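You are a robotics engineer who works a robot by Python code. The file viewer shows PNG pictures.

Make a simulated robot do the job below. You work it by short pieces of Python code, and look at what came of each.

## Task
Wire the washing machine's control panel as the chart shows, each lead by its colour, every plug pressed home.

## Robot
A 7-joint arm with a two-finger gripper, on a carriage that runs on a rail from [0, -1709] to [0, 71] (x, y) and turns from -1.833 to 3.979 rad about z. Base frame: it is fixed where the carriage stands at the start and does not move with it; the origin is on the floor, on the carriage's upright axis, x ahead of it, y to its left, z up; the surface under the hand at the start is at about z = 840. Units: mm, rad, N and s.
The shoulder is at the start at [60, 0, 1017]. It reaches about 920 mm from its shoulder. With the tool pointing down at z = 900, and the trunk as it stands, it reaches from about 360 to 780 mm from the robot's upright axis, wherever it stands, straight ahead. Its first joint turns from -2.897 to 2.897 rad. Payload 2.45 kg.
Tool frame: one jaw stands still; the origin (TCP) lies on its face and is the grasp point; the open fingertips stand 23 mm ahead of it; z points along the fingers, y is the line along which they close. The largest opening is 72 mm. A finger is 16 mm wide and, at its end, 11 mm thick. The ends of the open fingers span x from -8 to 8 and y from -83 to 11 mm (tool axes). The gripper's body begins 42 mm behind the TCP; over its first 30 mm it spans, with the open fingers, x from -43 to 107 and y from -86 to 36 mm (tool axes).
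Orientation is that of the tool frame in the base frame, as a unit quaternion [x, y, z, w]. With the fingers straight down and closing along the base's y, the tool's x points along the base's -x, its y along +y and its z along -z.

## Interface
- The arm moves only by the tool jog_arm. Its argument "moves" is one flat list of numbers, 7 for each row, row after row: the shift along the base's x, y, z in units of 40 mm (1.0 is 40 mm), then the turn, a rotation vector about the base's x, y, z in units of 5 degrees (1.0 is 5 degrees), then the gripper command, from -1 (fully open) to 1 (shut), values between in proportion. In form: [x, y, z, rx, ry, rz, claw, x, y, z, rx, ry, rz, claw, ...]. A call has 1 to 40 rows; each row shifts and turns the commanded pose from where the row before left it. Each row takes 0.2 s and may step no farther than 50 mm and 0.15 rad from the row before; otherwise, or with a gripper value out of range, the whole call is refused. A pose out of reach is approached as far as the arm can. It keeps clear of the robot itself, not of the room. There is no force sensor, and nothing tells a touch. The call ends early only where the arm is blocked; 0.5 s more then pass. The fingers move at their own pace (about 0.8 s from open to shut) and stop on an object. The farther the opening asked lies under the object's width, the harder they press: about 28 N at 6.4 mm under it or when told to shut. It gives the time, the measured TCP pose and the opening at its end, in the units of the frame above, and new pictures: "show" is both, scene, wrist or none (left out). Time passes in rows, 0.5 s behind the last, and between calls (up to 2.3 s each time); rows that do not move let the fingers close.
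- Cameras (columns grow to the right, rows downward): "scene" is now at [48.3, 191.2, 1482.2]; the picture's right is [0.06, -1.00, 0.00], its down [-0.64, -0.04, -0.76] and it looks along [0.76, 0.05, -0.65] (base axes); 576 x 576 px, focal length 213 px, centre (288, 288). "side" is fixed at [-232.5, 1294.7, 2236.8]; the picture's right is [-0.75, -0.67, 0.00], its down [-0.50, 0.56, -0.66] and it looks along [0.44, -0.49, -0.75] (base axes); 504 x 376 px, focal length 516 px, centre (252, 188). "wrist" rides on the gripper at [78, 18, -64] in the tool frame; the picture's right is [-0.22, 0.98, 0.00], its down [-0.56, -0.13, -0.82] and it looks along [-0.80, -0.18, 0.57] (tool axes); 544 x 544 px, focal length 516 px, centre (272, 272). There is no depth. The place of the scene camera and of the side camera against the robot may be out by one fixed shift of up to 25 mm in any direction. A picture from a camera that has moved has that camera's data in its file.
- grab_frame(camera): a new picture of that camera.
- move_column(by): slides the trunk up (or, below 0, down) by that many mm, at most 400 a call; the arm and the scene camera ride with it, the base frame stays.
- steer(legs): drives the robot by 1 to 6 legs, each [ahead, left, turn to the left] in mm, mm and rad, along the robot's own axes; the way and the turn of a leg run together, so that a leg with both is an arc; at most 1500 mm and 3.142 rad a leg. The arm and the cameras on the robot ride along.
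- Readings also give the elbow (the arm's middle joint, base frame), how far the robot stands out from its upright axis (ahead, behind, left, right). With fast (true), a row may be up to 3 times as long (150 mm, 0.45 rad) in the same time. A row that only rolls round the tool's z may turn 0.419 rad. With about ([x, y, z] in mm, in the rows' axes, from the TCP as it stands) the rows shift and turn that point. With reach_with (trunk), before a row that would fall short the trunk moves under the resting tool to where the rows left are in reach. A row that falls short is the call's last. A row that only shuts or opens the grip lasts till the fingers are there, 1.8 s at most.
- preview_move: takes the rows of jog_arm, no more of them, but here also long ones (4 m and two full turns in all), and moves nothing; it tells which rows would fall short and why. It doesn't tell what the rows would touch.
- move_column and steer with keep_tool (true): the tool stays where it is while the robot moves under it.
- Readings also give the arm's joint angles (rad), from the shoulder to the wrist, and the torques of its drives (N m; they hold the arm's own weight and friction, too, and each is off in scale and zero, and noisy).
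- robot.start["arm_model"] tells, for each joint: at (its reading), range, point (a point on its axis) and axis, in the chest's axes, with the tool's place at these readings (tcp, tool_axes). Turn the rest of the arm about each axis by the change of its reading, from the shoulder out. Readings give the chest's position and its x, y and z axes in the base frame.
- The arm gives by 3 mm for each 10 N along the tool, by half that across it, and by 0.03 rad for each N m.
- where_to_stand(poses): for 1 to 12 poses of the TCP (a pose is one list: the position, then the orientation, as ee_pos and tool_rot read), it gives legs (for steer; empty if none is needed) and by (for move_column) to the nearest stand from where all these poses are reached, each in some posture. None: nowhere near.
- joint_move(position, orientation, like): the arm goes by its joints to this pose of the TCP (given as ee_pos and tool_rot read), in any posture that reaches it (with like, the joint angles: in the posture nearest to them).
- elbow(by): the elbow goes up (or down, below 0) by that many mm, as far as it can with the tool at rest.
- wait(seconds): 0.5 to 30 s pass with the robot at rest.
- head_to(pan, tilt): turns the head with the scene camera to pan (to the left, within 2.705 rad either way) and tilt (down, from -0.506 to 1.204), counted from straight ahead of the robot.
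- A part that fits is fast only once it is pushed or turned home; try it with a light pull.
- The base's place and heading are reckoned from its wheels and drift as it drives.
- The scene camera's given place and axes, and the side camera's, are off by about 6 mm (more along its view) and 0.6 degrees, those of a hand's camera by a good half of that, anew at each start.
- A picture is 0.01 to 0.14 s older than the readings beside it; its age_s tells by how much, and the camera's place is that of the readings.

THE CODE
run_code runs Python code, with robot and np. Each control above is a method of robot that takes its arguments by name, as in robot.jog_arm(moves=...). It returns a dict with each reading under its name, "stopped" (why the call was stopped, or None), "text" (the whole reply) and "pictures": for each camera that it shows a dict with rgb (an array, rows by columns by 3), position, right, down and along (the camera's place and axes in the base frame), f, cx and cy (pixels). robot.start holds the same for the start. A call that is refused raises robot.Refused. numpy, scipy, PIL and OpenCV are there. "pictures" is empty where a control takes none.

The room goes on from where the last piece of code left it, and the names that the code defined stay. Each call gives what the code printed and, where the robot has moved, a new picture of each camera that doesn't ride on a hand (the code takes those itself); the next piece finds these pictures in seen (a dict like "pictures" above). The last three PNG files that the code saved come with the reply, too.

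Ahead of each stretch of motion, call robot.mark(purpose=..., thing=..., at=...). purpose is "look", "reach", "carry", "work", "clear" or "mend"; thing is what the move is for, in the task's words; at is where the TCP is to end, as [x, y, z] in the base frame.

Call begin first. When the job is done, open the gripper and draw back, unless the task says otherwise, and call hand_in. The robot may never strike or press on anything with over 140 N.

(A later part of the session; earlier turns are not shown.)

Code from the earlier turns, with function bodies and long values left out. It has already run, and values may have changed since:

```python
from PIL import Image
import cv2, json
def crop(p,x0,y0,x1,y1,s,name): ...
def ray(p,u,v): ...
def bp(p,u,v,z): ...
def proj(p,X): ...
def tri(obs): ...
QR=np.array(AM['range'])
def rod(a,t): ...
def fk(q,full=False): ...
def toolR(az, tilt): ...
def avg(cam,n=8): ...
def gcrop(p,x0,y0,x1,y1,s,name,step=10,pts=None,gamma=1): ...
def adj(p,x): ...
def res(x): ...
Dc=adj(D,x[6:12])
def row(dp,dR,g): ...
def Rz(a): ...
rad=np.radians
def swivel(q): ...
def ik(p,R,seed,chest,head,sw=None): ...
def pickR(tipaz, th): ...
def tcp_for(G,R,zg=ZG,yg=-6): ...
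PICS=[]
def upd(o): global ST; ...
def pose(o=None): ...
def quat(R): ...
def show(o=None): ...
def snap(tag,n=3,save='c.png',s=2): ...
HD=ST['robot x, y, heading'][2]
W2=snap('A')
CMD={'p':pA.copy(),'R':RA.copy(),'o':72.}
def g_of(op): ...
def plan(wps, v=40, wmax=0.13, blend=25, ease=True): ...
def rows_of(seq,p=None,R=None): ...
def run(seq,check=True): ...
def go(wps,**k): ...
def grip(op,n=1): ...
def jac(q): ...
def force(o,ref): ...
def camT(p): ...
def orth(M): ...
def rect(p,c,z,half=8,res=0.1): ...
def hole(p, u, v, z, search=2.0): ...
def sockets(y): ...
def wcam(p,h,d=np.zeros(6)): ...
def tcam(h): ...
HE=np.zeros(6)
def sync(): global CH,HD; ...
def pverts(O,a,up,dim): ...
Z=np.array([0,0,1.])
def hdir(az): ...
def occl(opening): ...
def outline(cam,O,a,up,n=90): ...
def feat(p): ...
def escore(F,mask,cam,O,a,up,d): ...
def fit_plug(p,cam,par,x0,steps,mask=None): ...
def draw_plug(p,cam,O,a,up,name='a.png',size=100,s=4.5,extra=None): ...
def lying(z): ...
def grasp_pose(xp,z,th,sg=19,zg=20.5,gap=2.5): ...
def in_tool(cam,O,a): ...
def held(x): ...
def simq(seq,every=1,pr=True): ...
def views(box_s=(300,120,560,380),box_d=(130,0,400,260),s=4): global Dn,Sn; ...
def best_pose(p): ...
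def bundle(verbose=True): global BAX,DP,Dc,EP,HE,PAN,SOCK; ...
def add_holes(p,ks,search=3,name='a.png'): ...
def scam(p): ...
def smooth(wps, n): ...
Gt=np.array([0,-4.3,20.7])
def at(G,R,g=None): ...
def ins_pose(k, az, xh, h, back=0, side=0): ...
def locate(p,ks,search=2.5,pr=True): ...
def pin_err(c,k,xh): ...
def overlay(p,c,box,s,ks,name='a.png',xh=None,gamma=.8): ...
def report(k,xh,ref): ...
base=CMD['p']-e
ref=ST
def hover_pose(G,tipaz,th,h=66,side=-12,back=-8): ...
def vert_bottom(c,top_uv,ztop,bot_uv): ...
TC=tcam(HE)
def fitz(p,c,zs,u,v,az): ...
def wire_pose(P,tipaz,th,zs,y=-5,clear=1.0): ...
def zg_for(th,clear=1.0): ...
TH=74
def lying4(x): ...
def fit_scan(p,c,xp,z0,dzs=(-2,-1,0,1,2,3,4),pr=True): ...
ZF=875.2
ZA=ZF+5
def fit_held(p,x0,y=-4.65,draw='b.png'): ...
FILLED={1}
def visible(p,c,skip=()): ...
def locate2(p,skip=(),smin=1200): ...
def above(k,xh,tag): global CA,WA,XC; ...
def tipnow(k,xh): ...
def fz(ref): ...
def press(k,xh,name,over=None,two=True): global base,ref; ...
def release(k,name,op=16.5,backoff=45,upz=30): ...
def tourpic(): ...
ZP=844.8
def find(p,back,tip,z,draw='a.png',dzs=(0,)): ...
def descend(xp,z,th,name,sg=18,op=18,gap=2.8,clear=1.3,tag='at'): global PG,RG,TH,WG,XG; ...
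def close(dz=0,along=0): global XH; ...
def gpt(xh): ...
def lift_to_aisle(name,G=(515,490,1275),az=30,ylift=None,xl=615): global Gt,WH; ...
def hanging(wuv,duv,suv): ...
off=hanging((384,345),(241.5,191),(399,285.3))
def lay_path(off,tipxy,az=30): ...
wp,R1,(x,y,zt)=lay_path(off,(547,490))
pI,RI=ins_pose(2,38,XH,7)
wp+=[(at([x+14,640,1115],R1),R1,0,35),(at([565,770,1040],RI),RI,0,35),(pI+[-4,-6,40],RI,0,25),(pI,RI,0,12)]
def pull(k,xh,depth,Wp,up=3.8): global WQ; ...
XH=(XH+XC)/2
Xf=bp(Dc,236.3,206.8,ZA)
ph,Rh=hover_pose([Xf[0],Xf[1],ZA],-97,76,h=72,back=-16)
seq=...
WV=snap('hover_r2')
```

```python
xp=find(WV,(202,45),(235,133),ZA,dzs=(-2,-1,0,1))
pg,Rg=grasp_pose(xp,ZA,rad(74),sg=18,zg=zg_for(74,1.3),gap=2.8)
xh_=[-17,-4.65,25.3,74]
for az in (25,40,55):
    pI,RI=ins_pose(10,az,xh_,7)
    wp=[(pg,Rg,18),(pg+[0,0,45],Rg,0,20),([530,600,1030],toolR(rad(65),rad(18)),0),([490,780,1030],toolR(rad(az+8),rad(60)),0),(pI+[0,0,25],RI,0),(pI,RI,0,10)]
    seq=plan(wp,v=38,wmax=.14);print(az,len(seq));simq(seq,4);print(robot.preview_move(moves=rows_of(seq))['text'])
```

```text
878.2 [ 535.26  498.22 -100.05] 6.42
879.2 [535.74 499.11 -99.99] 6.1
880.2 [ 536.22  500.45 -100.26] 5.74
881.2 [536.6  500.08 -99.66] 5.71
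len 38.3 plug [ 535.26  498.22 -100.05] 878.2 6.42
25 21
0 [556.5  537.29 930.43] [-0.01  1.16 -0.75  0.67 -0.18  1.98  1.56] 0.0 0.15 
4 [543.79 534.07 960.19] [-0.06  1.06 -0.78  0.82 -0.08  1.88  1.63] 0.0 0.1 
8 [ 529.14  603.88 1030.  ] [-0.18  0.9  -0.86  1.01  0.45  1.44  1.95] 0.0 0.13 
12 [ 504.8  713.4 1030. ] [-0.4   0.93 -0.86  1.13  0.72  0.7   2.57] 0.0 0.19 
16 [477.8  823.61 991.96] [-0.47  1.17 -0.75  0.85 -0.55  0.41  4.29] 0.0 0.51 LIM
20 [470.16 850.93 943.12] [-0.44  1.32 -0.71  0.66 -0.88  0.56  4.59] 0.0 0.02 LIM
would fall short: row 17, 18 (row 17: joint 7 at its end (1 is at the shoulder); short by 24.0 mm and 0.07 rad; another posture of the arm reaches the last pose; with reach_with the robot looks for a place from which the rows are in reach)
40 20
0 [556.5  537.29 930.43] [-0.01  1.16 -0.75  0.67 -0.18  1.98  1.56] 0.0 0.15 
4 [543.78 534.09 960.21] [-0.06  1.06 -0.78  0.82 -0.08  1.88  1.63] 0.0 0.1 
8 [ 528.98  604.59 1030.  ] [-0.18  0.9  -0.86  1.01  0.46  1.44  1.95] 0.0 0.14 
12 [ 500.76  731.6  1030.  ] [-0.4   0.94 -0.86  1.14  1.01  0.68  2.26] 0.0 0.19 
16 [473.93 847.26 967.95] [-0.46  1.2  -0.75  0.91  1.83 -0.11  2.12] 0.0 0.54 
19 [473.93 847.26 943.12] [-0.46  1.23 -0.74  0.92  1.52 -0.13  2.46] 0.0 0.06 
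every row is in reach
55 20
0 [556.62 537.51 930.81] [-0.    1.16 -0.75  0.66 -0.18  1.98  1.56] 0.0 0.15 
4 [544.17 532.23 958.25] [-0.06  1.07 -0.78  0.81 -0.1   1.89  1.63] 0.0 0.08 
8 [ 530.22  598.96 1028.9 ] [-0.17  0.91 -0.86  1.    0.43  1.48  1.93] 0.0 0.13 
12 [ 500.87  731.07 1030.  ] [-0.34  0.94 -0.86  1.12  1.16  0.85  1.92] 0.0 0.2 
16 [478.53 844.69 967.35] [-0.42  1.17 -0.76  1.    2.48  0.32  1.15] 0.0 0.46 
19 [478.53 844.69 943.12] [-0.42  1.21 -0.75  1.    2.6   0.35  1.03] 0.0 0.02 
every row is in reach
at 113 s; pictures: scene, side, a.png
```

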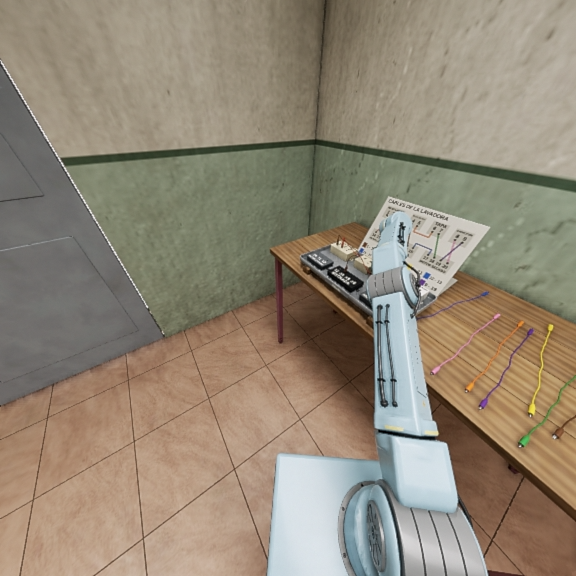

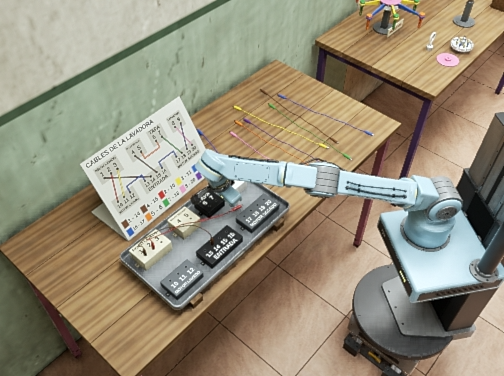

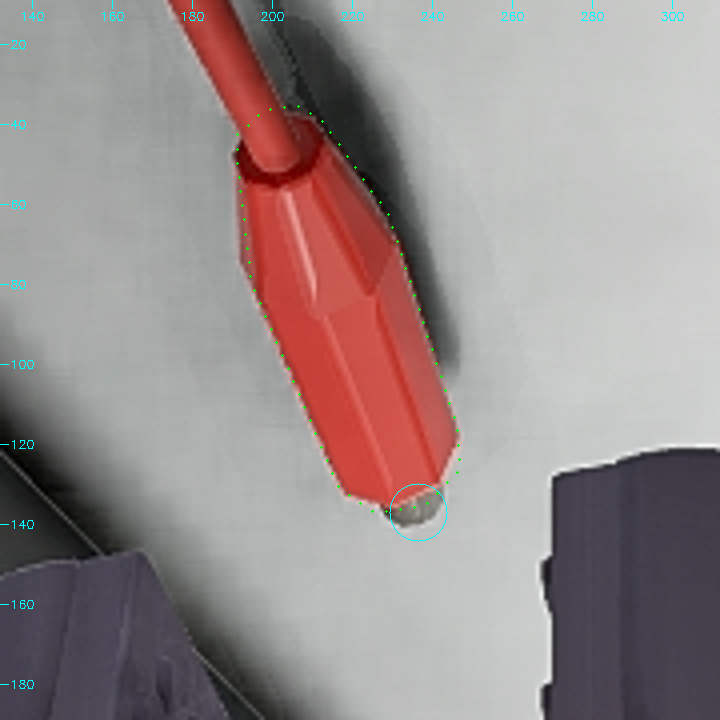

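```python
keys=[('aisle hover',ph,Rh),('aisle grasp',pg,Rg)]
for k,az,th in((10,28,74),(3,28,68),(11,28,74),(4,28,66),(15,28,74),(13,22,74),(12,25,70),(5,28,66),(6,28,70),(17,25,74),(8,28,66),(20,28,74),(19,22,74)):
    keys.append((f'ins{k}',*ins_pose(k,az,[-18,-4.65,26,th],-10)))
for n,G,ta,th in(('yellow',(522,52),192,68),('brownR',(510,-2),180,66),('blueR',(433,-125),203,72),('orange',(452,167),180,66),('pink',(420,245),176,66),('green',(421,38),182,66)):
    keys.append((n,*hover_pose([*G,ZP],ta,th,h=70)))
for cz in (975,1050,1100):
  print('chest',cz)
  for n,p,R in keys:
    s=n.ljust(12)
    for sw in(50,70):
        az=np.arctan2(p[1]-70,p[0])-HD;q,e=ik(p,R,np.array([-az+.7,1.1,1.1,1.2,2.,-1.3,1.2]),np.array([0,68,cz]),HD,rad(sw))
        s+=f' | {q[3:]} e{e:.0f} ez{fk(q,True)[2][3][2]+cz:.0f}'+(' LIM' if ((q<QR[:,0]+.05)|(q>QR[:,1]-.05)).any() else '    ')
    print(s)
c2=wcam(W2,HE,DP[id(W2)]);print('front face',bp(c2,186/2,690/2,902.8),'front rim',bp(c2,200/2,790/2,892),bp(c2,200/2,805/2,892))
```

```text
chest 975
aisle hover  | [ 0.49  2.99 -2.28  0.3 ] e0 ez1089 LIM | [ 0.49  2.78 -2.43  0.45] e0 ez1074    
aisle grasp  | [ 0.85  2.87 -2.06  0.38] e0 ez1104 LIM | [ 0.85  2.71 -2.29  0.59] e0 ez1070    
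ins10        | [ 0.73  1.13 -1.12  1.99] e0 ez1036     | [ 0.73  0.91 -1.23  1.9 ] e0 ez1008    
ins3         | [ 0.7   1.26 -0.9   1.69] e0 ez1053     | [ 0.7   1.05 -1.02  1.62] e0 ez1026    
ins11        | [ 0.99  1.09 -1.22  2.14] e0 ez1064     | [ 0.99  0.91 -1.36  2.03] e0 ez1023    
ins4         | [ 1.23  1.14 -1.02  1.98] e0 ez1114     | [ 1.23  1.04 -1.21  1.84] e0 ez1061    
ins15        | [ 1.77  1.02 -1.52  2.54] e0 ez1139     | [ 1.77  0.97 -1.71  2.35] e0 ez1063    
ins13        | [ 1.49  1.15 -1.55  2.48] e0 ez1115     | [ 1.49  1.04 -1.74  2.34] e0 ez1050    
ins12        | [ 1.11  1.2  -1.31  2.18] e0 ez1085     | [ 1.11  1.04 -1.48  2.08] e0 ez1038    
ins5         | [ 1.36  1.1  -1.04  2.04] e0 ez1127     | [ 1.36  1.03 -1.24  1.89] e0 ez1068    
ins6         | [ 1.67  0.88 -1.14  2.29] e0 ez1141     | [ 1.67  0.88 -1.32  2.07] e0 ez1069    
ins17        | [ 2.1   1.02 -1.68  2.7 ] e0 ez1163     | [ 2.1   1.02 -1.88  2.5 ] e0 ez1076    
ins8         | [ 1.91  0.87 -1.06  2.25] e0 ez1176     | [ 1.91  0.94 -1.27  2.01] e0 ez1095    
ins20        | [ 2.34  0.84 -1.62  2.71] e0 ez1176     | [ 2.34  0.89 -1.78  2.45] e0 ez1083    
ins19        | [ 2.25  1.04 -1.76  2.78] e0 ez1172     | [ 2.25  1.06 -1.97  2.58] e0 ez1080    
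yellow       | [ 1.45  2.95 -1.92  0.94] e0 ez1167 LIM | [ 1.45  2.9  -2.23  1.27] e0 ez1104 LIM
brownR       | [ 1.42  3.01 -1.96  1.02] e0 ez1162 LIM | [ 1.42  2.96 -2.26  1.36] e0 ez1100 LIM
blueR        | [ 1.72  2.7  -1.76  0.49] e0 ez1195     | [ 1.72  2.69 -2.13  0.81] e0 ez1122    
orange       | [ 1.73  2.99 -1.71  1.28] e0 ez1190 LIM | [ 1.73  2.92 -1.99  1.63] e0 ez1117 LIM
pink         | [ 1.82  2.99 -1.57  1.44] e0 ez1198 LIM | [ 1.82  2.9  -1.84  1.79] e0 ez1121 LIM
green        | [ 1.82  2.92 -1.75  1.09] e0 ez1198 LIM | [ 1.82  2.91 -2.07  1.45] e0 ez1122 LIM
chest 1050
aisle hover  | [ 0.67  2.84 -2.03  0.25] e0 ez1143 LIM | [ 0.67  2.63 -2.21  0.4 ] e0 ez1118    
aisle grasp  | [ 0.91  2.75 -1.89  0.34] e0 ez1144     | [ 0.91  2.57 -2.12  0.53] e0 ez1107    
ins10        | [ 0.69  1.03 -1.1   2.09] e0 ez1064     | [ 0.69  0.81 -1.19  1.99] e0 ez1039    
ins3         | [ 0.7   1.12 -0.87  1.83] e0 ez1086     | [ 0.7   0.92 -0.98  1.73] e0 ez1059    
ins11        | [ 0.96  0.99 -1.22  2.25] e0 ez1093     | [ 0.96  0.81 -1.33  2.11] e0 ez1054    
ins4         | [ 1.23  1.   -1.03  2.11] e0 ez1146     | [ 1.23  0.91 -1.19  1.95] e0 ez1093    
ins15        | [ 1.75  0.92 -1.57  2.65] e0 ez1166     | [ 1.75  0.85 -1.72  2.44] e0 ez1091    
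ins13        | [ 1.47  1.06 -1.57  2.58] e0 ez1143     | [ 1.47  0.94 -1.74  2.42] e0 ez1080    
ins12        | [ 1.09  1.1  -1.3   2.28] e0 ez1115     | [ 1.09  0.94 -1.45  2.16] e0 ez1069    
ins5         | [ 1.37  0.96 -1.06  2.18] e0 ez1159     | [ 1.37  0.89 -1.23  2.  ] e0 ez1100    
ins6         | [ 1.66  0.76 -1.19  2.42] e0 ez1170     | [ 1.66  0.74 -1.33  2.17] e0 ez1098    
ins17        | [ 2.08  0.92 -1.77  2.83] e0 ez1185     | [ 2.08  0.88 -1.91  2.58] e0 ez1100    
ins8         | [ 1.91  0.72 -1.14  2.39] e0 ez1204     | [ 1.91  0.78 -1.29  2.11] e0 ez1123    
ins20        | [ 2.31  0.73 -1.75  2.83] e0 ez1193     | [ 2.31  0.73 -1.83  2.53] e0 ez1102    
ins19        | [ 2.23  0.94 -1.88  2.91] e0 ez1191     | [ 2.23  0.91 -2.02  2.66] e0 ez1101    
yellow       | [ 1.49  2.8  -1.76  0.89] e0 ez1203     | [ 1.49  2.72 -2.07  1.19] e0 ez1138    
brownR       | [ 1.46  2.86 -1.8   0.97] e0 ez1198 LIM | [ 1.46  2.78 -2.1   1.27] e0 ez1135    
blueR        | [ 1.76  2.54 -1.62  0.5 ] e0 ez1231     | [ 1.76  2.51 -1.99  0.78] e0 ez1155    
orange       | [ 1.76  2.83 -1.55  1.25] e0 ez1225 LIM | [ 1.76  2.74 -1.85  1.57] e0 ez1149    
pink         | [ 1.85  2.83 -1.41  1.41] e0 ez1232 LIM | [ 1.85  2.71 -1.71  1.74] e0 ez1153    
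green        | [ 1.86  2.75 -1.59  1.07] e0 ez1233     | [ 1.86  2.71 -1.93  1.4 ] e0 ez1153    
chest 1100
aisle hover  | [ 0.71  2.76 -1.92  0.22] e0 ez1169     | [ 0.71  2.54 -2.1   0.37] e0 ez1143    
aisle grasp  | [ 0.91  2.68 -1.8   0.31] e0 ez1166     | [ 0.91  2.48 -2.02  0.48] e0 ez1129    
ins10        | [ 0.6   0.97 -1.05  2.12] e0 ez1076     | [ 0.6   0.73 -1.13  2.02] e0 ez1055    
ins3         | [ 0.65  1.04 -0.84  1.89] e0 ez1102     | [ 0.65  0.84 -0.94  1.78] e0 ez1078    
ins11        | [ 0.9   0.93 -1.2   2.29] e0 ez1108     | [ 0.9   0.74 -1.29  2.16] e0 ez1072    
ins4         | [ 1.21  0.91 -1.02  2.19] e0 ez1164     | [ 1.21  0.82 -1.17  2.  ] e0 ez1113    
ins15        | [ 1.72  0.86 -1.59  2.71] e0 ez1180     | [ 1.72  0.76 -1.71  2.49] e0 ez1108    
ins13        | [ 1.43  1.   -1.58  2.64] e0 ez1158     | [ 1.43  0.86 -1.72  2.46] e0 ez1098    
ins12        | [ 1.05  1.04 -1.29  2.34] e0 ez1132     | [ 1.05  0.86 -1.42  2.2 ] e0 ez1088    
ins5         | [ 1.34  0.87 -1.07  2.26] e0 ez1177     | [ 1.34  0.8  -1.21  2.05] e0 ez1119    
ins6         | [ 1.63  0.68 -1.22  2.49] e0 ez1185     | [ 1.63  0.64 -1.32  2.22] e0 ez1116    
ins17        | [ 2.04  0.86 -1.81  2.89] e0 ez1197     | [ 2.04  0.79 -1.91  2.63] e0 ez1114    
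ins8         | [ 1.89  0.63 -1.18  2.47] e0 ez1220     | [ 1.89  0.67 -1.3   2.17] e0 ez1140    
ins20        | [ 2.27  0.67 -1.82  2.89] e0 ez1200     | [ 2.27  0.61 -1.85  2.56] e0 ez1113    
ins19        | [ 2.19  0.88 -1.93  2.98] e0 ez1200 LIM | [ 2.19  0.81 -2.03  2.7 ] e0 ez1114    
yellow       | [ 1.49  2.71 -1.67  0.87] e0 ez1224     | [ 1.49  2.62 -1.98  1.15] e0 ez1159    
brownR       | [ 1.46  2.77 -1.71  0.94] e0 ez1219     | [ 1.46  2.67 -2.01  1.22] e0 ez1155    
blueR        | [ 1.76  2.43 -1.54  0.5 ] e0 ez1251     | [ 1.76  2.4  -1.91  0.76] e0 ez1175    
orange       | [ 1.76  2.73 -1.46  1.23] e0 ez1244     | [ 1.76  2.63 -1.77  1.53] e0 ez1169    
pink         | [ 1.85  2.72 -1.33  1.4 ] e0 ez1251     | [ 1.85  2.6  -1.63  1.71] e0 ez1172    
green        | [ 1.86  2.64 -1.51  1.07] e0 ez1252     | [ 1.86  2.59 -1.85  1.37] e0 ez1172    
front face [435.76 559.64 902.8 ] front rim [406.39 552.28 892.  ] [402.3 551.  892. ]
at 113 s; pictures: none, as the robot has not moved
```

```python
robot.mark(purpose='reach',thing='red lead, second plug',at=[float(v) for v in pg])
o=upd(robot.move_column(by=120,keep_tool=True));show();keep=CMD['p'].copy();sync();print(CMD['p']-keep)
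WV=snap('hover_r2b',save=None)
def lying6(zs):
    def par(x): # x,y,az,pitch(tip down +),roll
        h=hdir(rad(x[2]));pt=rad(x[3]);a=h*np.cos(pt)-Z*np.sin(pt);up=h*np.sin(pt)+Z*np.cos(pt);up=rod(a,rad(x[4]))@up
        rr=5/np.cos(rad(22.5))*np.cos(rad(22.5-abs((x[4]+22.5)%45-22.5)))
        zO=zs+max(rr*np.cos(pt),2.5+7.5*np.sin(pt),rr-24*np.sin(pt))
        return np.array([x[0],x[1],zO]),a,up
    return par
def pin_outline(cam,O,a,up):
    t=proj(cam,O+a*7.5);rr=2.5*516.3/((O+a*7.5-cam['position'])@cam['along']);an=np.linspace(0,2*np.pi,20,endpoint=False);n=np.stack([np.cos(an),np.sin(an)],1)
    d=t-proj(cam,O);d/=np.linalg.norm(d);k=n@d>.2;return t+rr*n[k],n[k]
_outline0=outline
def outline(cam,O,a,up,n=90):
    uv,nn=_outline0(cam,O,a,up,n)
    if not USEPIN: return uv,nn
    pu,pn=pin_outline(cam,O,a,up);hull=uv.astype(np.float32).reshape(-1,1,2)
    k=np.array([cv2.pointPolygonTest(hull,(float(u),float(v)),True)<-1.5 for u,v in pu],bool)
    return np.vstack([uv,pu[k]]),np.vstack([nn,pn[k]])
USEPIN=False
def fit6(p,c,xp,zs,pr=True):
    global USEPIN
    USEPIN=True;out=[]
    for pt in(0,6):
        for rl in(-15,0,15):
            x,s=fit_plug(p,c,lying6(zs),[xp[0],xp[1],xp[2],pt,rl],[.8,.8,2,3,8]);out.append((s,list(x)))
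    out.sort(reverse=True);USEPIN=False
    if pr: [print('  ',round(s,2),np.array(x)) for s,x in out[:3]]
    return np.array(out[0][1])
cV=locate2(WV);x6=fit6(WV,cV,xp,874.2);draw_plug(WV,cV,*lying6(874.2)(x6),'a.png',size=80,s=6);None
```

```text
t 115.8 pos [562.4, 545.3, 944.4] open 19.8 q [0.003, 1.283, -0.67, 0.714, -0.063, 1.724, 1.689] tq [-0.05, -33.75, -3.99, -5.98, -0.15, 0.2, -0.13] chest [0.0, 69.1, 1095.4] stopped None
[ 0.65 -0.93 -1.79]
 hole 8 [-0.24 -0.16] 5572 
 hole 9 [-0.21 -0.35] 4028 
   6.98 [ 536.72  501.66 -101.55    4.84  -22.06]
   6.98 [ 536.72  501.67 -101.55    4.84  -67.04]
   6.98 [ 536.72  501.67 -101.55    4.85  -22.02]
at 116 s; pictures: scene, side, a.png
```

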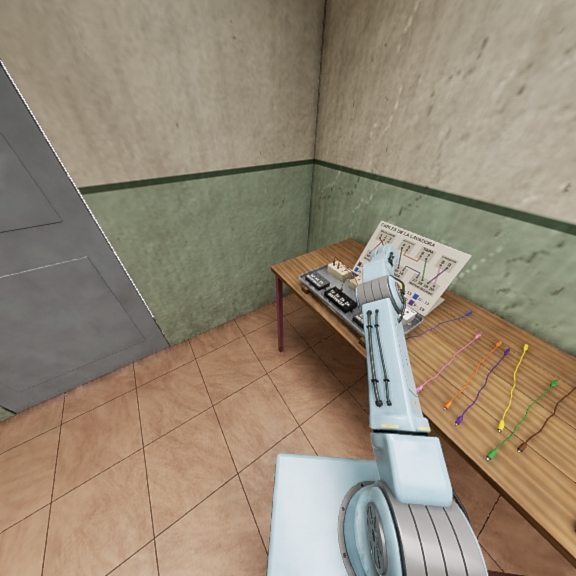

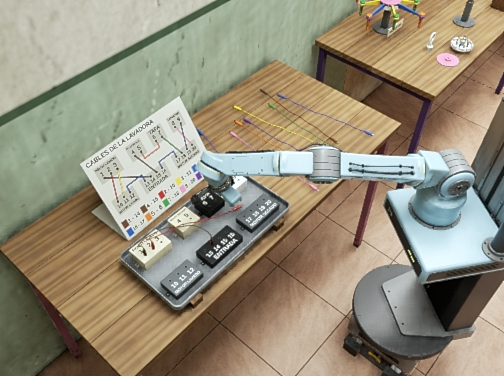

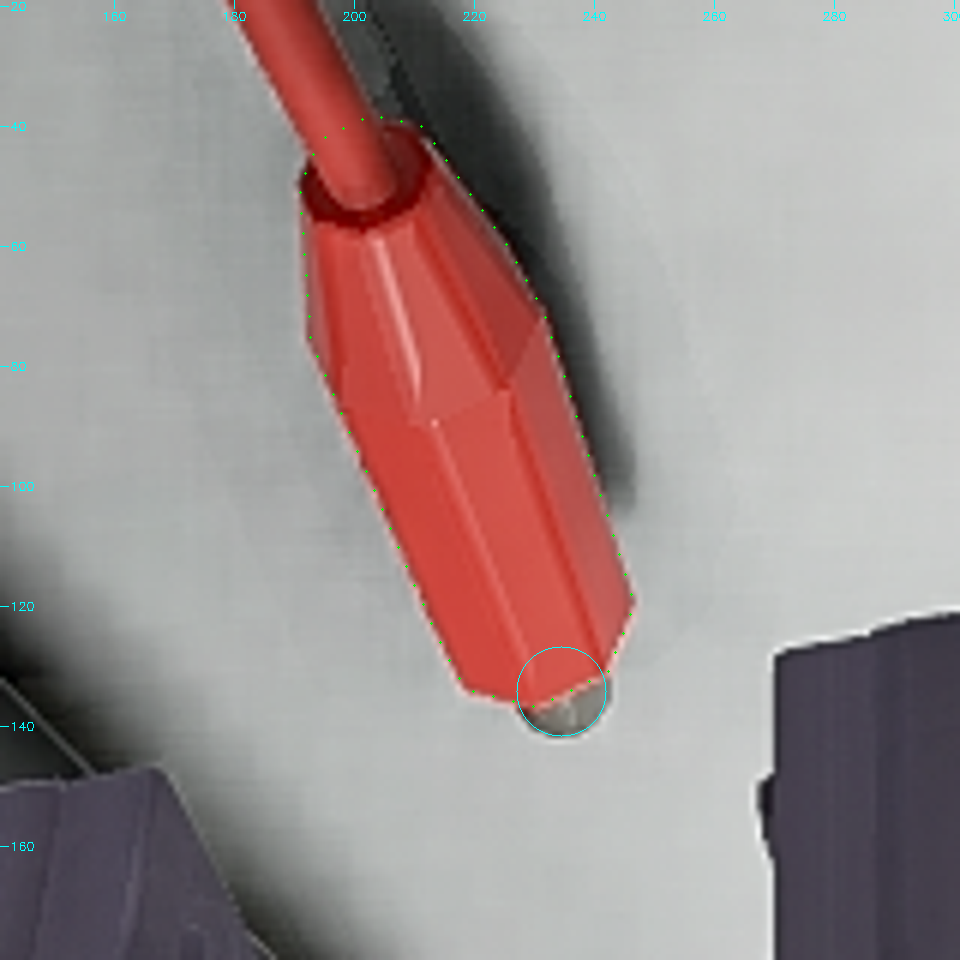

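```python
def held(x):
    th=rad(x[3]);a=np.array([-np.sin(th),0,np.cos(th)]);up=np.array([-np.cos(th),0,-np.sin(th)])
    if len(x)>4: up=rod(a,rad(x[4]))@up
    return np.array(x[:3]),a,up
def fit_held(p,x0,y=-4.65,draw='b.png'):
    out=[];r0=x0[4] if len(x0)>4 else 0
    for dth,ds,rl in((0,0,0),(0,0,20),(3,0,-10),(-3,0,10),(0,2,0),(0,-2,0),(0,0,-20)):
        par=lambda x:held([x[0],y,x[1],x[2],x[3]])
        x,s=fit_plug(p,TC,par,[x0[0]+ds,x0[2],x0[3]+dth,r0+rl],[.7,.7,1.5,6]);out.append((float(round(s,2)),x[0],y,x[1],x[2],(x[3]+22.5)%45-22.5))
    out.sort(reverse=True);xh=np.array(out[0][1:]);print('held',xh,[o[0] for o in out])
    if draw: draw_plug(p,TC,*held(xh),draw,size=80,s=5)
    return xh
def descend6(x6,zs,th,name,sg=18,op=18,gap=2.8,clear=1.3,via=None):
    # th: wanted angle between tool z and plug axis
    global PG,RG,WG,XG,TH,X6
    O,a,_=lying6(zs)(x6);tt=min(90,th+x6[3]);RG=pickR(rad(x6[2]),rad(tt));G=O-a*sg;TH=tt-x6[3]
    PG=G-RG@np.array([0,-4.5-gap,20.3]);low=(PG+RG@np.array([8,0,23]))[2];PG=PG-RG[:,2]*max(0,zs+clear-low)/abs(RG[2,2])
    robot.mark(purpose='reach',thing=name,at=[float(v) for v in PG])
    go((via or [])+[(PG+[0,0,16],RG,op,28),(PG,RG,op,9)])
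    WG=snap('at',save=None);c=wcam(WG,HE);X6=fit6(WG,c,x6,zs,pr=False)
    O,a,up=lying6(zs)(X6);Ot,at_=in_tool(c,O,a);XG=(Ot,at_);TH=np.degrees(np.arctan2(-at_[0],at_[2]));print('plug',X6,'in tool',Ot,at_,'th',round(TH,1),'zg',round(Ot[2]-Ot[0]*at_[2]/at_[0],2))
    im=draw_plug(WG,c,O,a,up,None,size=136,s=2.8);Image.fromarray(im).save('b.png')
ZF=874.4
descend6(x6,ZF,73.5,'red lead, second plug',op=16.5,clear=1.8)
```

```text
t 117.2 pos [548.0, 521.0, 901.5] err [-0.28 -0.79  0.31] [-0.17  0.05 -0.12] open 16.7 q [-0.04  1.24 -0.65  0.97  0.09  1.46  1.79] sw -35 chestz 1095.4 
plug [ 536.26  500.98 -100.63    3.85  -13.66] in tool [-17.29  -7.22  25.82] [-0.96  0.02  0.27] th 74.4 zg 20.99
at 117 s; pictures: scene, side, b.png
```

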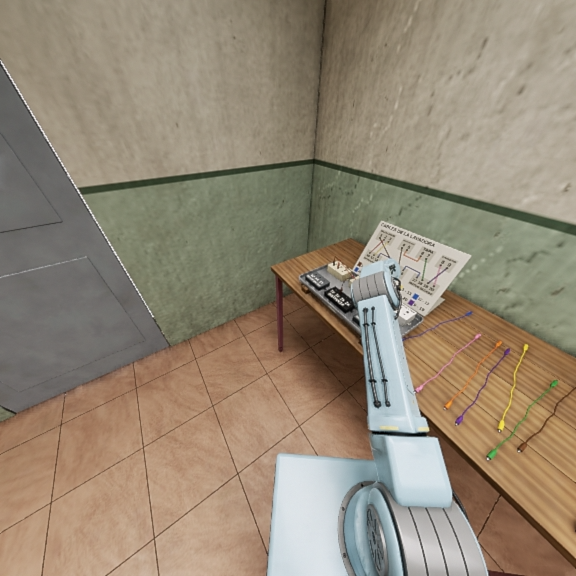

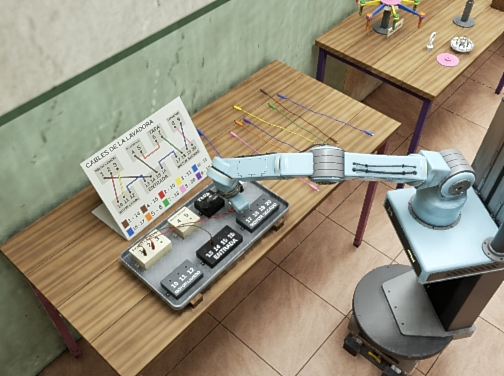

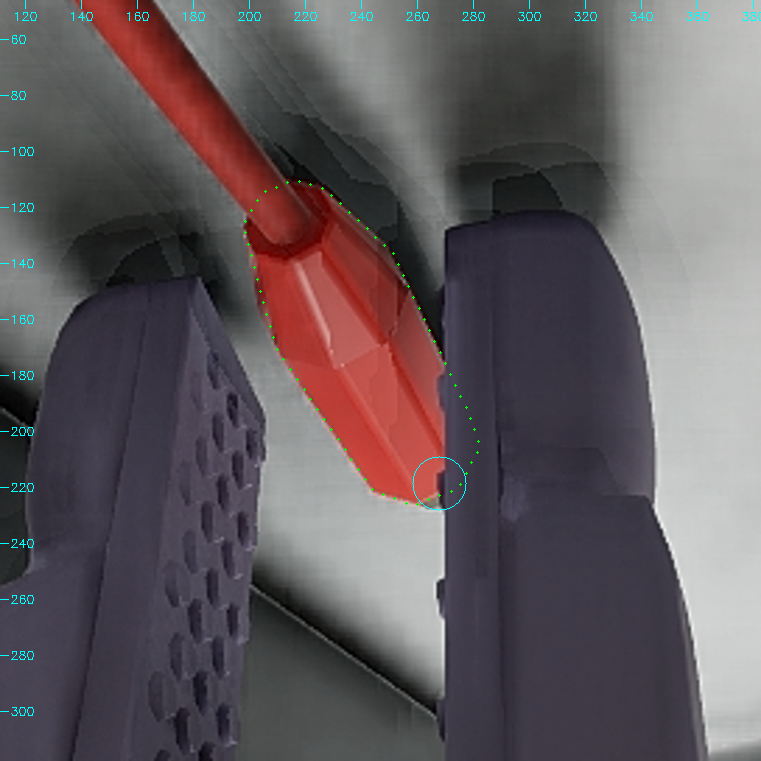

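```python
close(dz=-1.2)
p0=CMD['p'].copy();R0_=CMD['R'].copy()
for az,azm,tm in ((30,48,66),(30,42,60),(30,55,74),(34,50,70)):
    pI,RI=ins_pose(10,az,XH,7)
    wp=[(p0+[0,0,45],R0_,0,20),([530,600,1030],toolR(rad(68),rad(20)),0),([480,800,1020],toolR(rad(azm),rad(tm)),0),(pI+[0,0,25],RI,0),(pI,RI,0,10)]
    seq=plan(wp,v=38,wmax=.14);print(az,azm,tm,len(seq));qs=simq(seq,pr=False);print(np.array(qs)[10:,4:].T);print(robot.preview_move(moves=rows_of(seq))['text'])
```

```text
t 118.2 pos [544.4, 521.9, 900.8] err [-1.29 -0.42  0.81] [-0.17  0.05 -0.12] open 9.1 q [-0.04  1.24 -0.65  0.99  0.1   1.45  1.79] sw -35 chestz 1095.4 
held [-16.46  -4.65  24.55  76.63 -21.91] [6.77, 6.76, 6.6, 6.6, 6.33, 6.32, 5.42]
zg 20.64
30 48 66 19
[[ 1.55  1.91  2.46  3.35  4.35  4.79  4.78  4.77  4.77]
 [ 0.5   0.37  0.28  0.2   0.28  0.48  0.49  0.5   0.5 ]
 [ 1.74  1.54  1.14  0.37 -0.59 -1.07 -1.06 -1.06 -1.05]]
every row is in reach
30 42 60 19
[[ 1.24  1.38  1.45  1.54  1.71  1.89  1.88  1.88  1.88]
 [ 0.48  0.31  0.13 -0.07 -0.28 -0.48 -0.49 -0.5  -0.5 ]
 [ 2.09  2.15  2.27  2.36  2.35  2.31  2.33  2.34  2.34]]
every row is in reach
30 55 74 20
[[ 1.73  2.1   2.48  2.84  3.35  4.12  4.79  4.78  4.77  4.77]
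 [ 0.61  0.56  0.54  0.53  0.39  0.35  0.48  0.49  0.5   0.5 ]
 [ 1.43  1.19  0.9   0.63  0.29 -0.39 -1.07 -1.06 -1.06 -1.05]]
every row is in reach
34 50 70 19
[[ 1.61  1.99  2.46  2.99  3.82  4.55  4.54  4.54  4.53]
 [ 0.55  0.45  0.39  0.35  0.3   0.41  0.41  0.42  0.43]
 [ 1.61  1.38  1.04  0.62 -0.1  -0.82 -0.81 -0.81 -0.8 ]]
every row is in reach
at 118 s; pictures: scene, side, c.png
```

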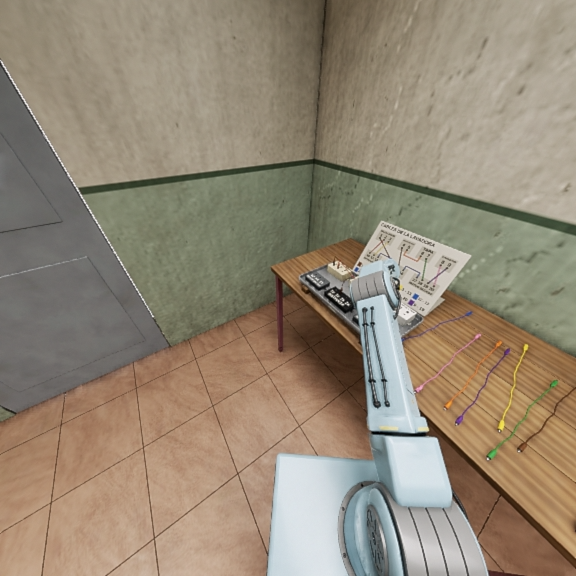

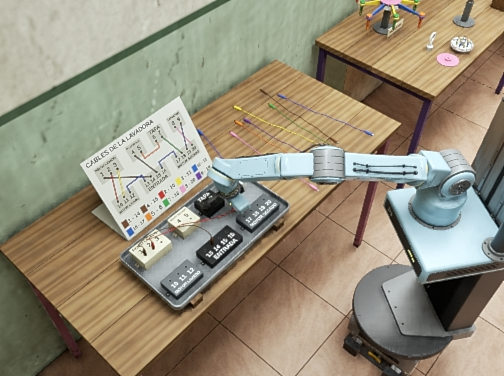

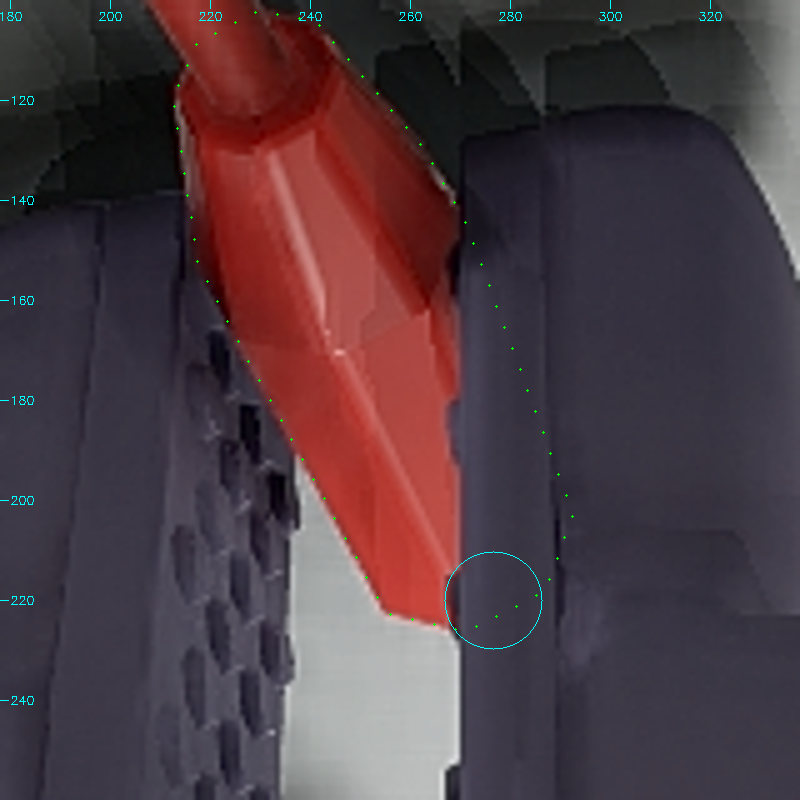

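```python
pI,RI=ins_pose(10,29,XH,7)
wp=[(p0+[0,0,45],R0_,0,20),([530,600,1030],toolR(rad(68),rad(20)),0),([480,800,1020],toolR(rad(42),rad(60)),0),(pI+[0,0,25],RI,0),(pI,RI,0,10)]
seq=plan(wp,v=38,wmax=.14)
robot.mark(purpose='carry',thing='red lead, second plug',at=[float(v) for v in pI])
run(seq);above(10,XH,'above10');print(ST['elbow']);views(box_s=(290,200,470,350),box_d=(110,140,330,330),s=4)
```

```text
t 122.7 pos [469.3, 848.6, 941.2] err [-1.38 -1.04 -0.3 ] [0.32 0.23 0.23] open 9.1 q [-0.41  1.47 -0.59  0.69  1.91 -0.53  2.32] sw -34 chestz 1094.9 
 hole 11 [-0.57 -0.91] 14340 
held [-16.21  -4.65  24.86  76.23  15.26] [6.2, 6.2, 5.96, 5.95, 5.88, 5.82, 5.11]
pin err (array([-0.32,  0.31,  7.56]), array([0.18, 0.54])) with earlier fit [-0.7   0.1   7.39]
[150.4, 505.6, 1101.8]
at 123 s; pictures: scene, side, c.png, a.png, b.png
```

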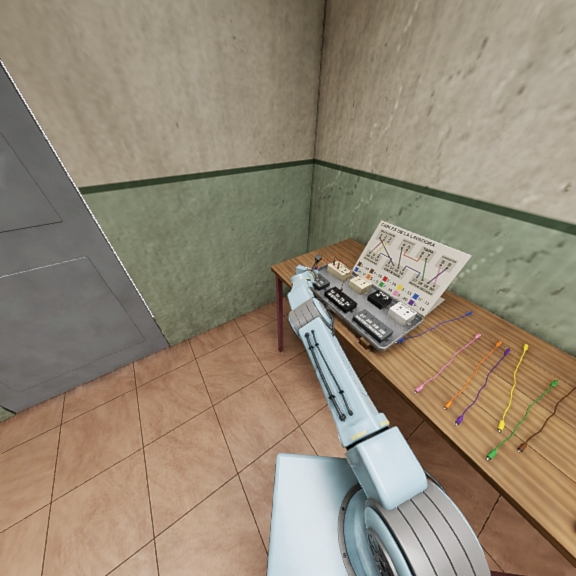

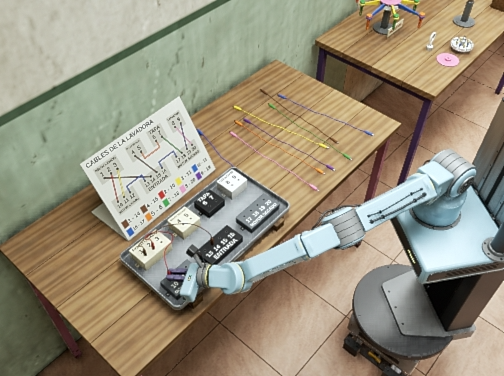

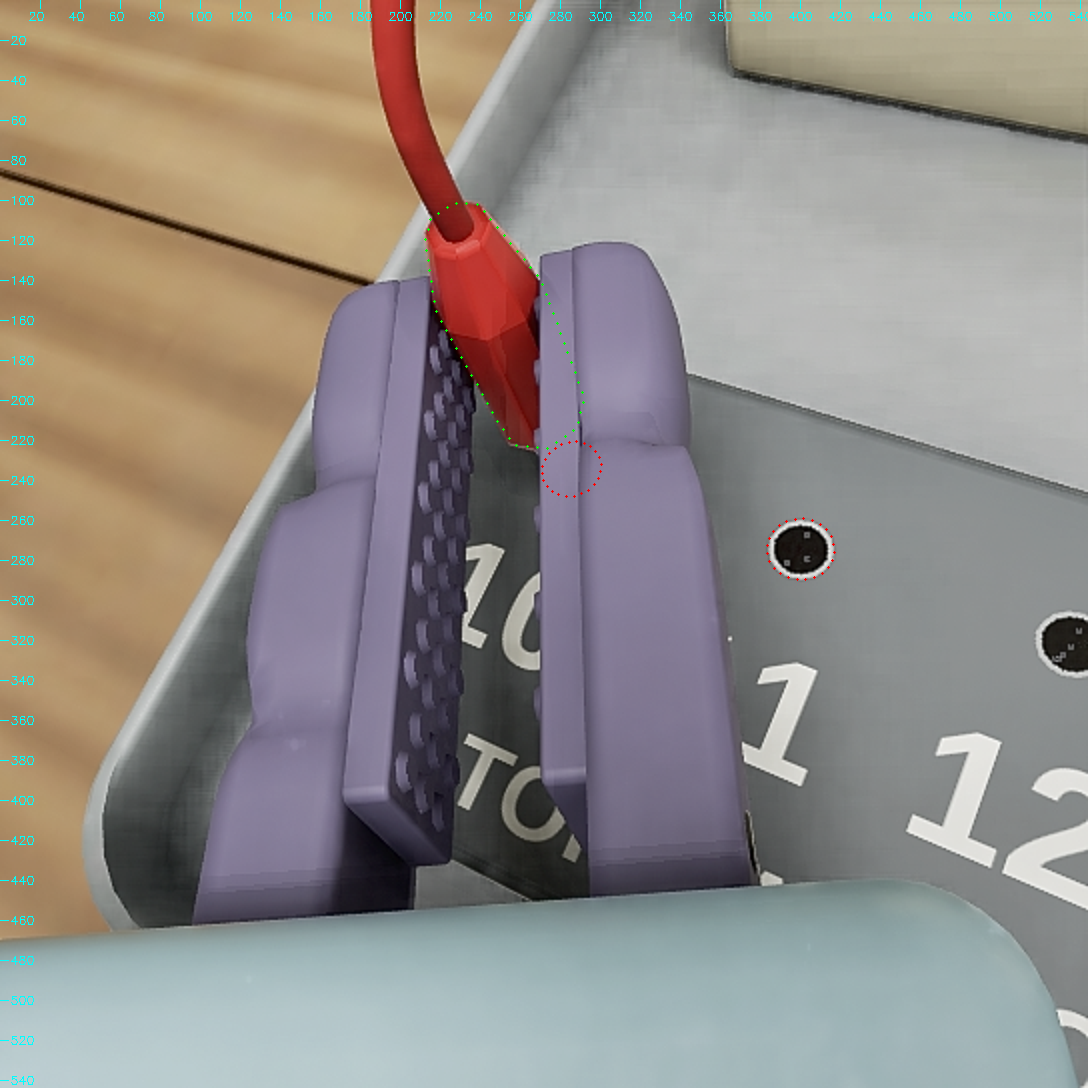

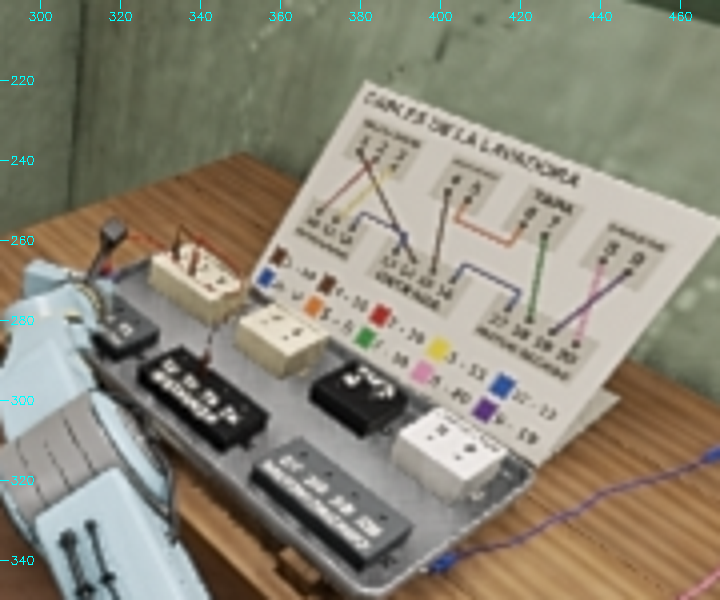

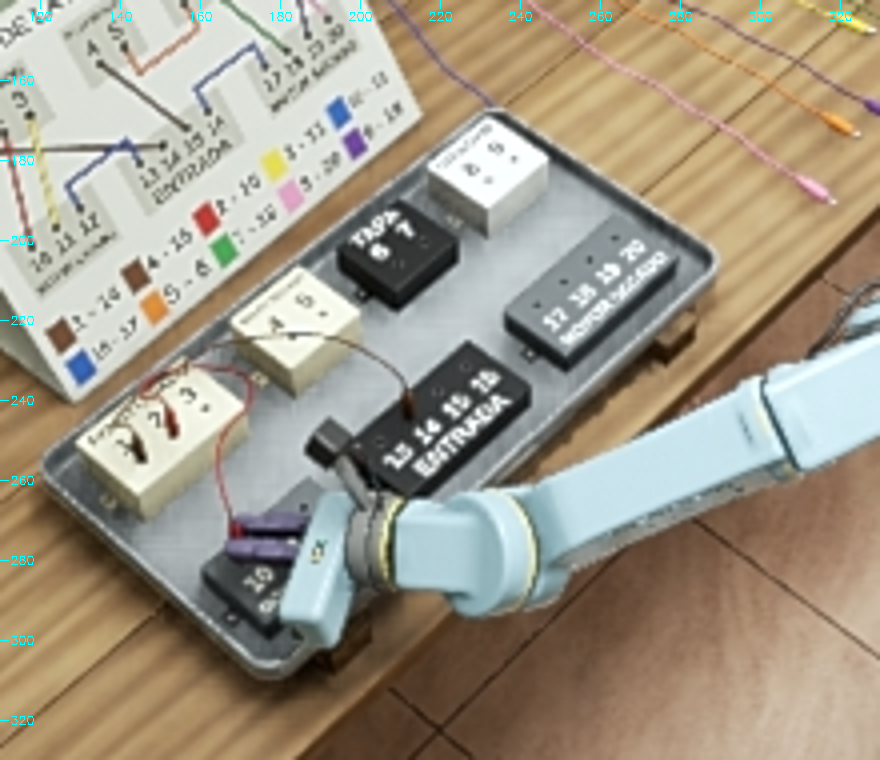

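```python
XH=XC.copy();ok=press(10,XH,'red')
```

```text
t 123.7 pos [470.5, 849.9, 930.7] err [-0.5   0.57  3.77] [ 0.44 -0.09 -0.2 ] open 9.1 q [-0.4   1.5  -0.58  0.66  1.92 -0.54  2.32] sw -34 chestz 1095.2 
   tip [ 0.3   0.66 -3.49] Fz -5.0
t 124.9 pos [470.3, 849.2, 925.1] err [-0.7  -0.13 12.17] [0.69 0.66 0.01] open 9.1 q [-0.39  1.51 -0.57  0.64  1.93 -0.55  2.31] sw -33 chestz 1094.9 
   tip [-0.36  0.15 -9.23] Fz -22.0
 hole 11 [-0.81  0.22] 17691 
   by camera [ 0.09  0.23 -8.46]
CHECK: not at depth or low force
at 125 s; pictures: scene, side, c.png
```

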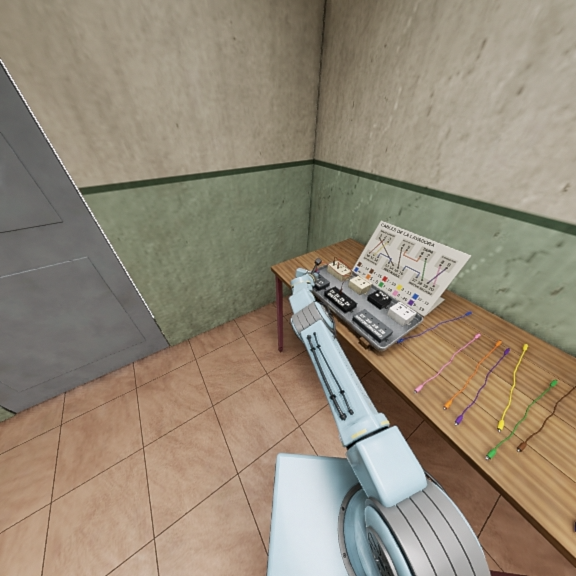

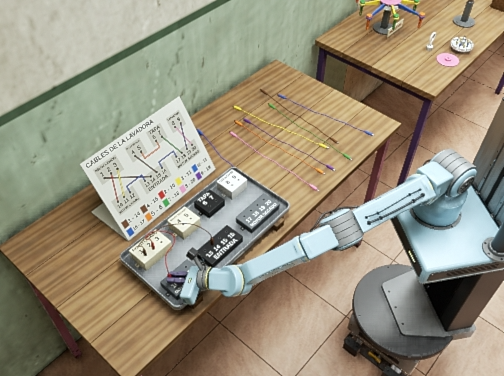

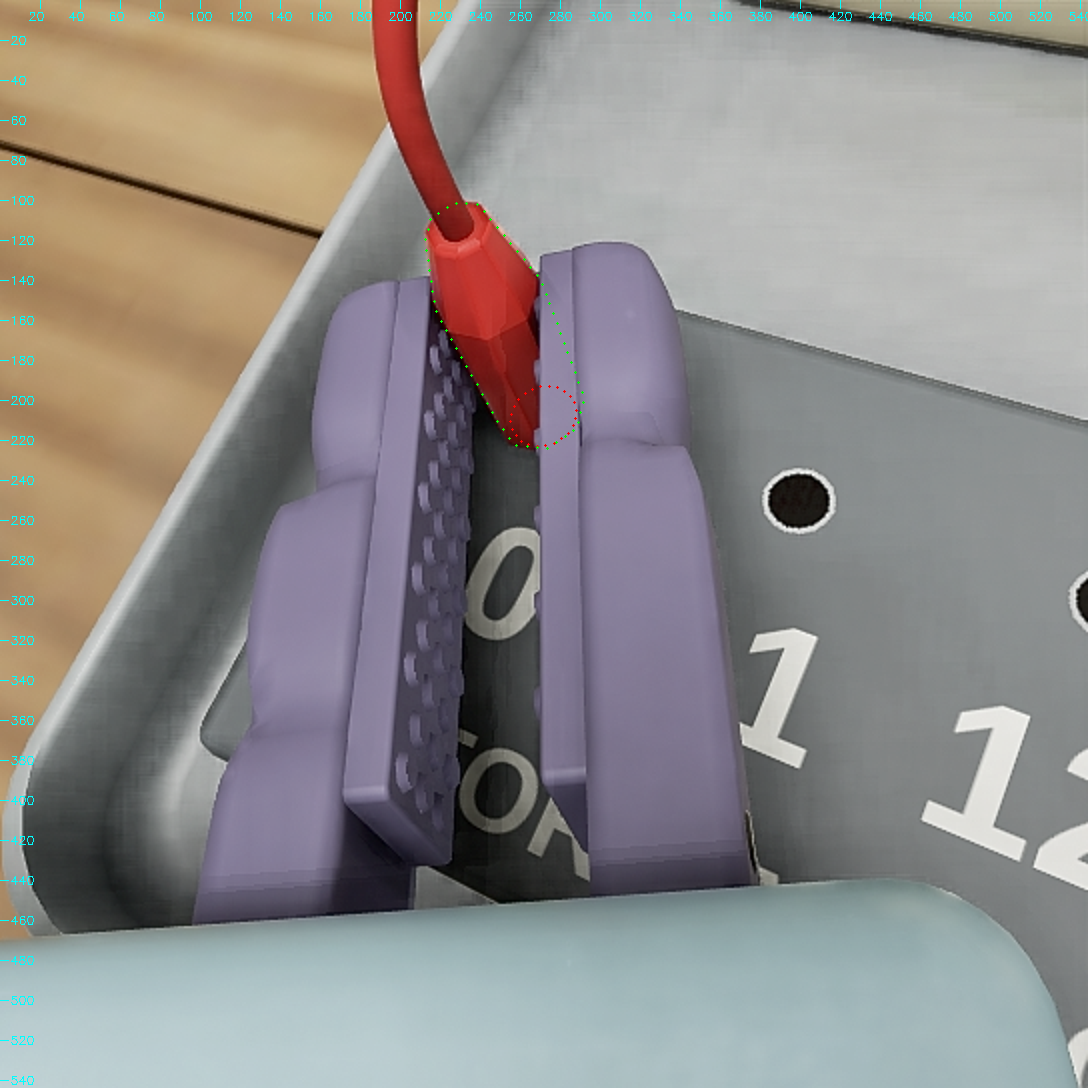

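```python
def where_load(ref,st=None):
    st=st or ST;q=np.array(st['joint angles']);p,R,pts,axs=fk(q,True);d=np.array(st['joint torques'])-ref['joint torques'];w=1/np.array([.8,1.,.5,.5,.2,.15,.08])
    for back in(0,20,40,60,80,100,120):
        hz=R[:,2]*[1,1,0];hz/=np.linalg.norm(hz);X=p+R@np.array([0,-4.6,20.5])-hz*back-[0,0,20];J=np.cross(axs,X-pts)/1000
        F,r,_,_=np.linalg.lstsq(J*w[:,None],d*w,rcond=None);print(back,Rz(HD)@F,round(float(r[0]),1),end=' | ')
    print(d)
where_load(ref)
P14=[p for p in PICS if p['tag']=='pressed14'][0];A14=[p for p in PICS if p['tag']=='above14'][0];where_load(A14['st'],P14['st'])
views(box_s=(290,240,350,310),box_d=(150,250,230,320),s=10)
```

```text
0 [ -5.5   -3.95 -18.67] 18.2 | 20 [ -5.27  -3.34 -19.85] 13.7 | 40 [ -5.1   -2.69 -21.12] 10.9 | 60 [ -5.12  -2.12 -22.42] 10.5 | 80 [ -5.47  -1.85 -23.64] 13.7 | 100 [ -6.33  -2.16 -24.62] 21.8 | 120 [ -7.85  -3.29 -25.15] 36.1 | [-2.47 18.04  5.9   7.33  0.8   2.16 -0.26]
0 [ -1.36  -1.79 -18.32] 4.9 | 20 [ -1.58  -1.46 -19.66] 4.6 | 40 [ -1.94  -1.11 -21.1 ] 7.5 | 60 [ -2.52  -0.8  -22.59] 15.0 | 80 [ -3.37  -0.6  -24.04] 29.0 | 100 [ -4.56  -0.63 -25.32] 52.0 | 120 [ -6.13  -1.   -26.2 ] 86.6 | [ 0.11 13.36 -5.63  4.61  3.33  2.23  0.02]
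at 125 s; pictures: a.png, b.png
```

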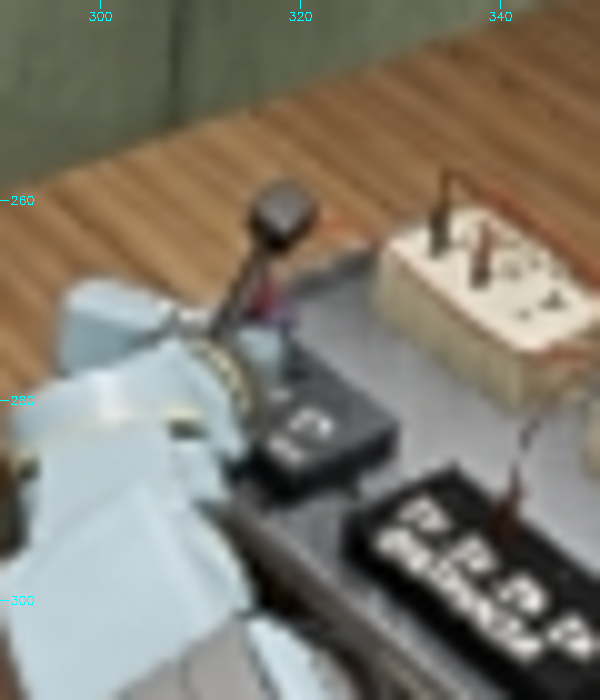

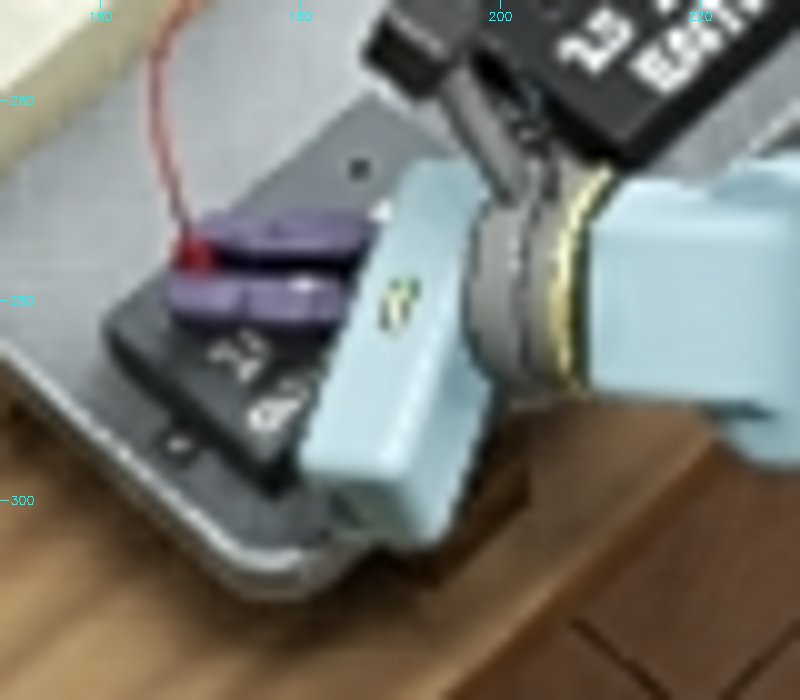

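```python
k=10;Rn=toolR(rad(26),rad(XH[3]-2.9));Ro=CMD['R'].copy();Ot=np.array(XH[:3])
base=base+Ro@Ot-Rn@Ot
robot.mark(purpose='work',thing='red plug into socket 10',at=[float(v) for v in base-[0,0,10]])
go([(base+[0,0,-11],Rn,0,5)],ease=False,wmax=.03)
go([(base+[0,0,-21.5],Rn,0,4)],ease=False)
print(tipnow(k,XH),fz(ref));where_load(ref)
Wp=snap('pressed10b',save=None);cp=locate2(Wp);e1=pin_err(cp,k,XH);print(e1);overlay(Wp,cp,(100,50,500,400),2.5,[10,11],'c.png',xh=XH);None
```

```text
t 126.1 pos [470.3, 851.3, 924.9] err [-1.14  0.57  0.82] [0.44 0.05 0.13] open 9.1 q [-0.35  1.51 -0.43  0.56  2.05 -0.64  2.12] sw -25 chestz 1094.1 
t 126.8 pos [470.0, 851.2, 924.6] err [-1.44  0.47 11.02] [ 0.79 -0.46  0.01] open 9.1 q [-0.34  1.53 -0.43  0.52  2.05 -0.66  2.11] sw -25 chestz 1094.1 
[ -0.99   0.57 -10.56] -15.00890930139645
0 [  3.8   10.09 -17.05] 12.1 | 20 [  4.13  11.26 -18.17] 11.5 | 40 [  4.26  12.31 -19.31] 13.4 | 60 [  4.04  13.05 -20.39] 19.1 | 80 [  3.31  13.2  -21.27] 30.2 | 100 [  1.92  12.5  -21.79] 48.2 | 120 [ -0.16  10.79 -21.77] 73.6 | [-0.97 12.81  4.93  4.03  0.89  2.25  0.1 ]
 hole 11 [-0.38  0.1 ] 17904 
(array([  0.21,   0.23, -10.26]), array([-2.11, -0.41]))
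at 127 s; pictures: scene, side, c.png
```

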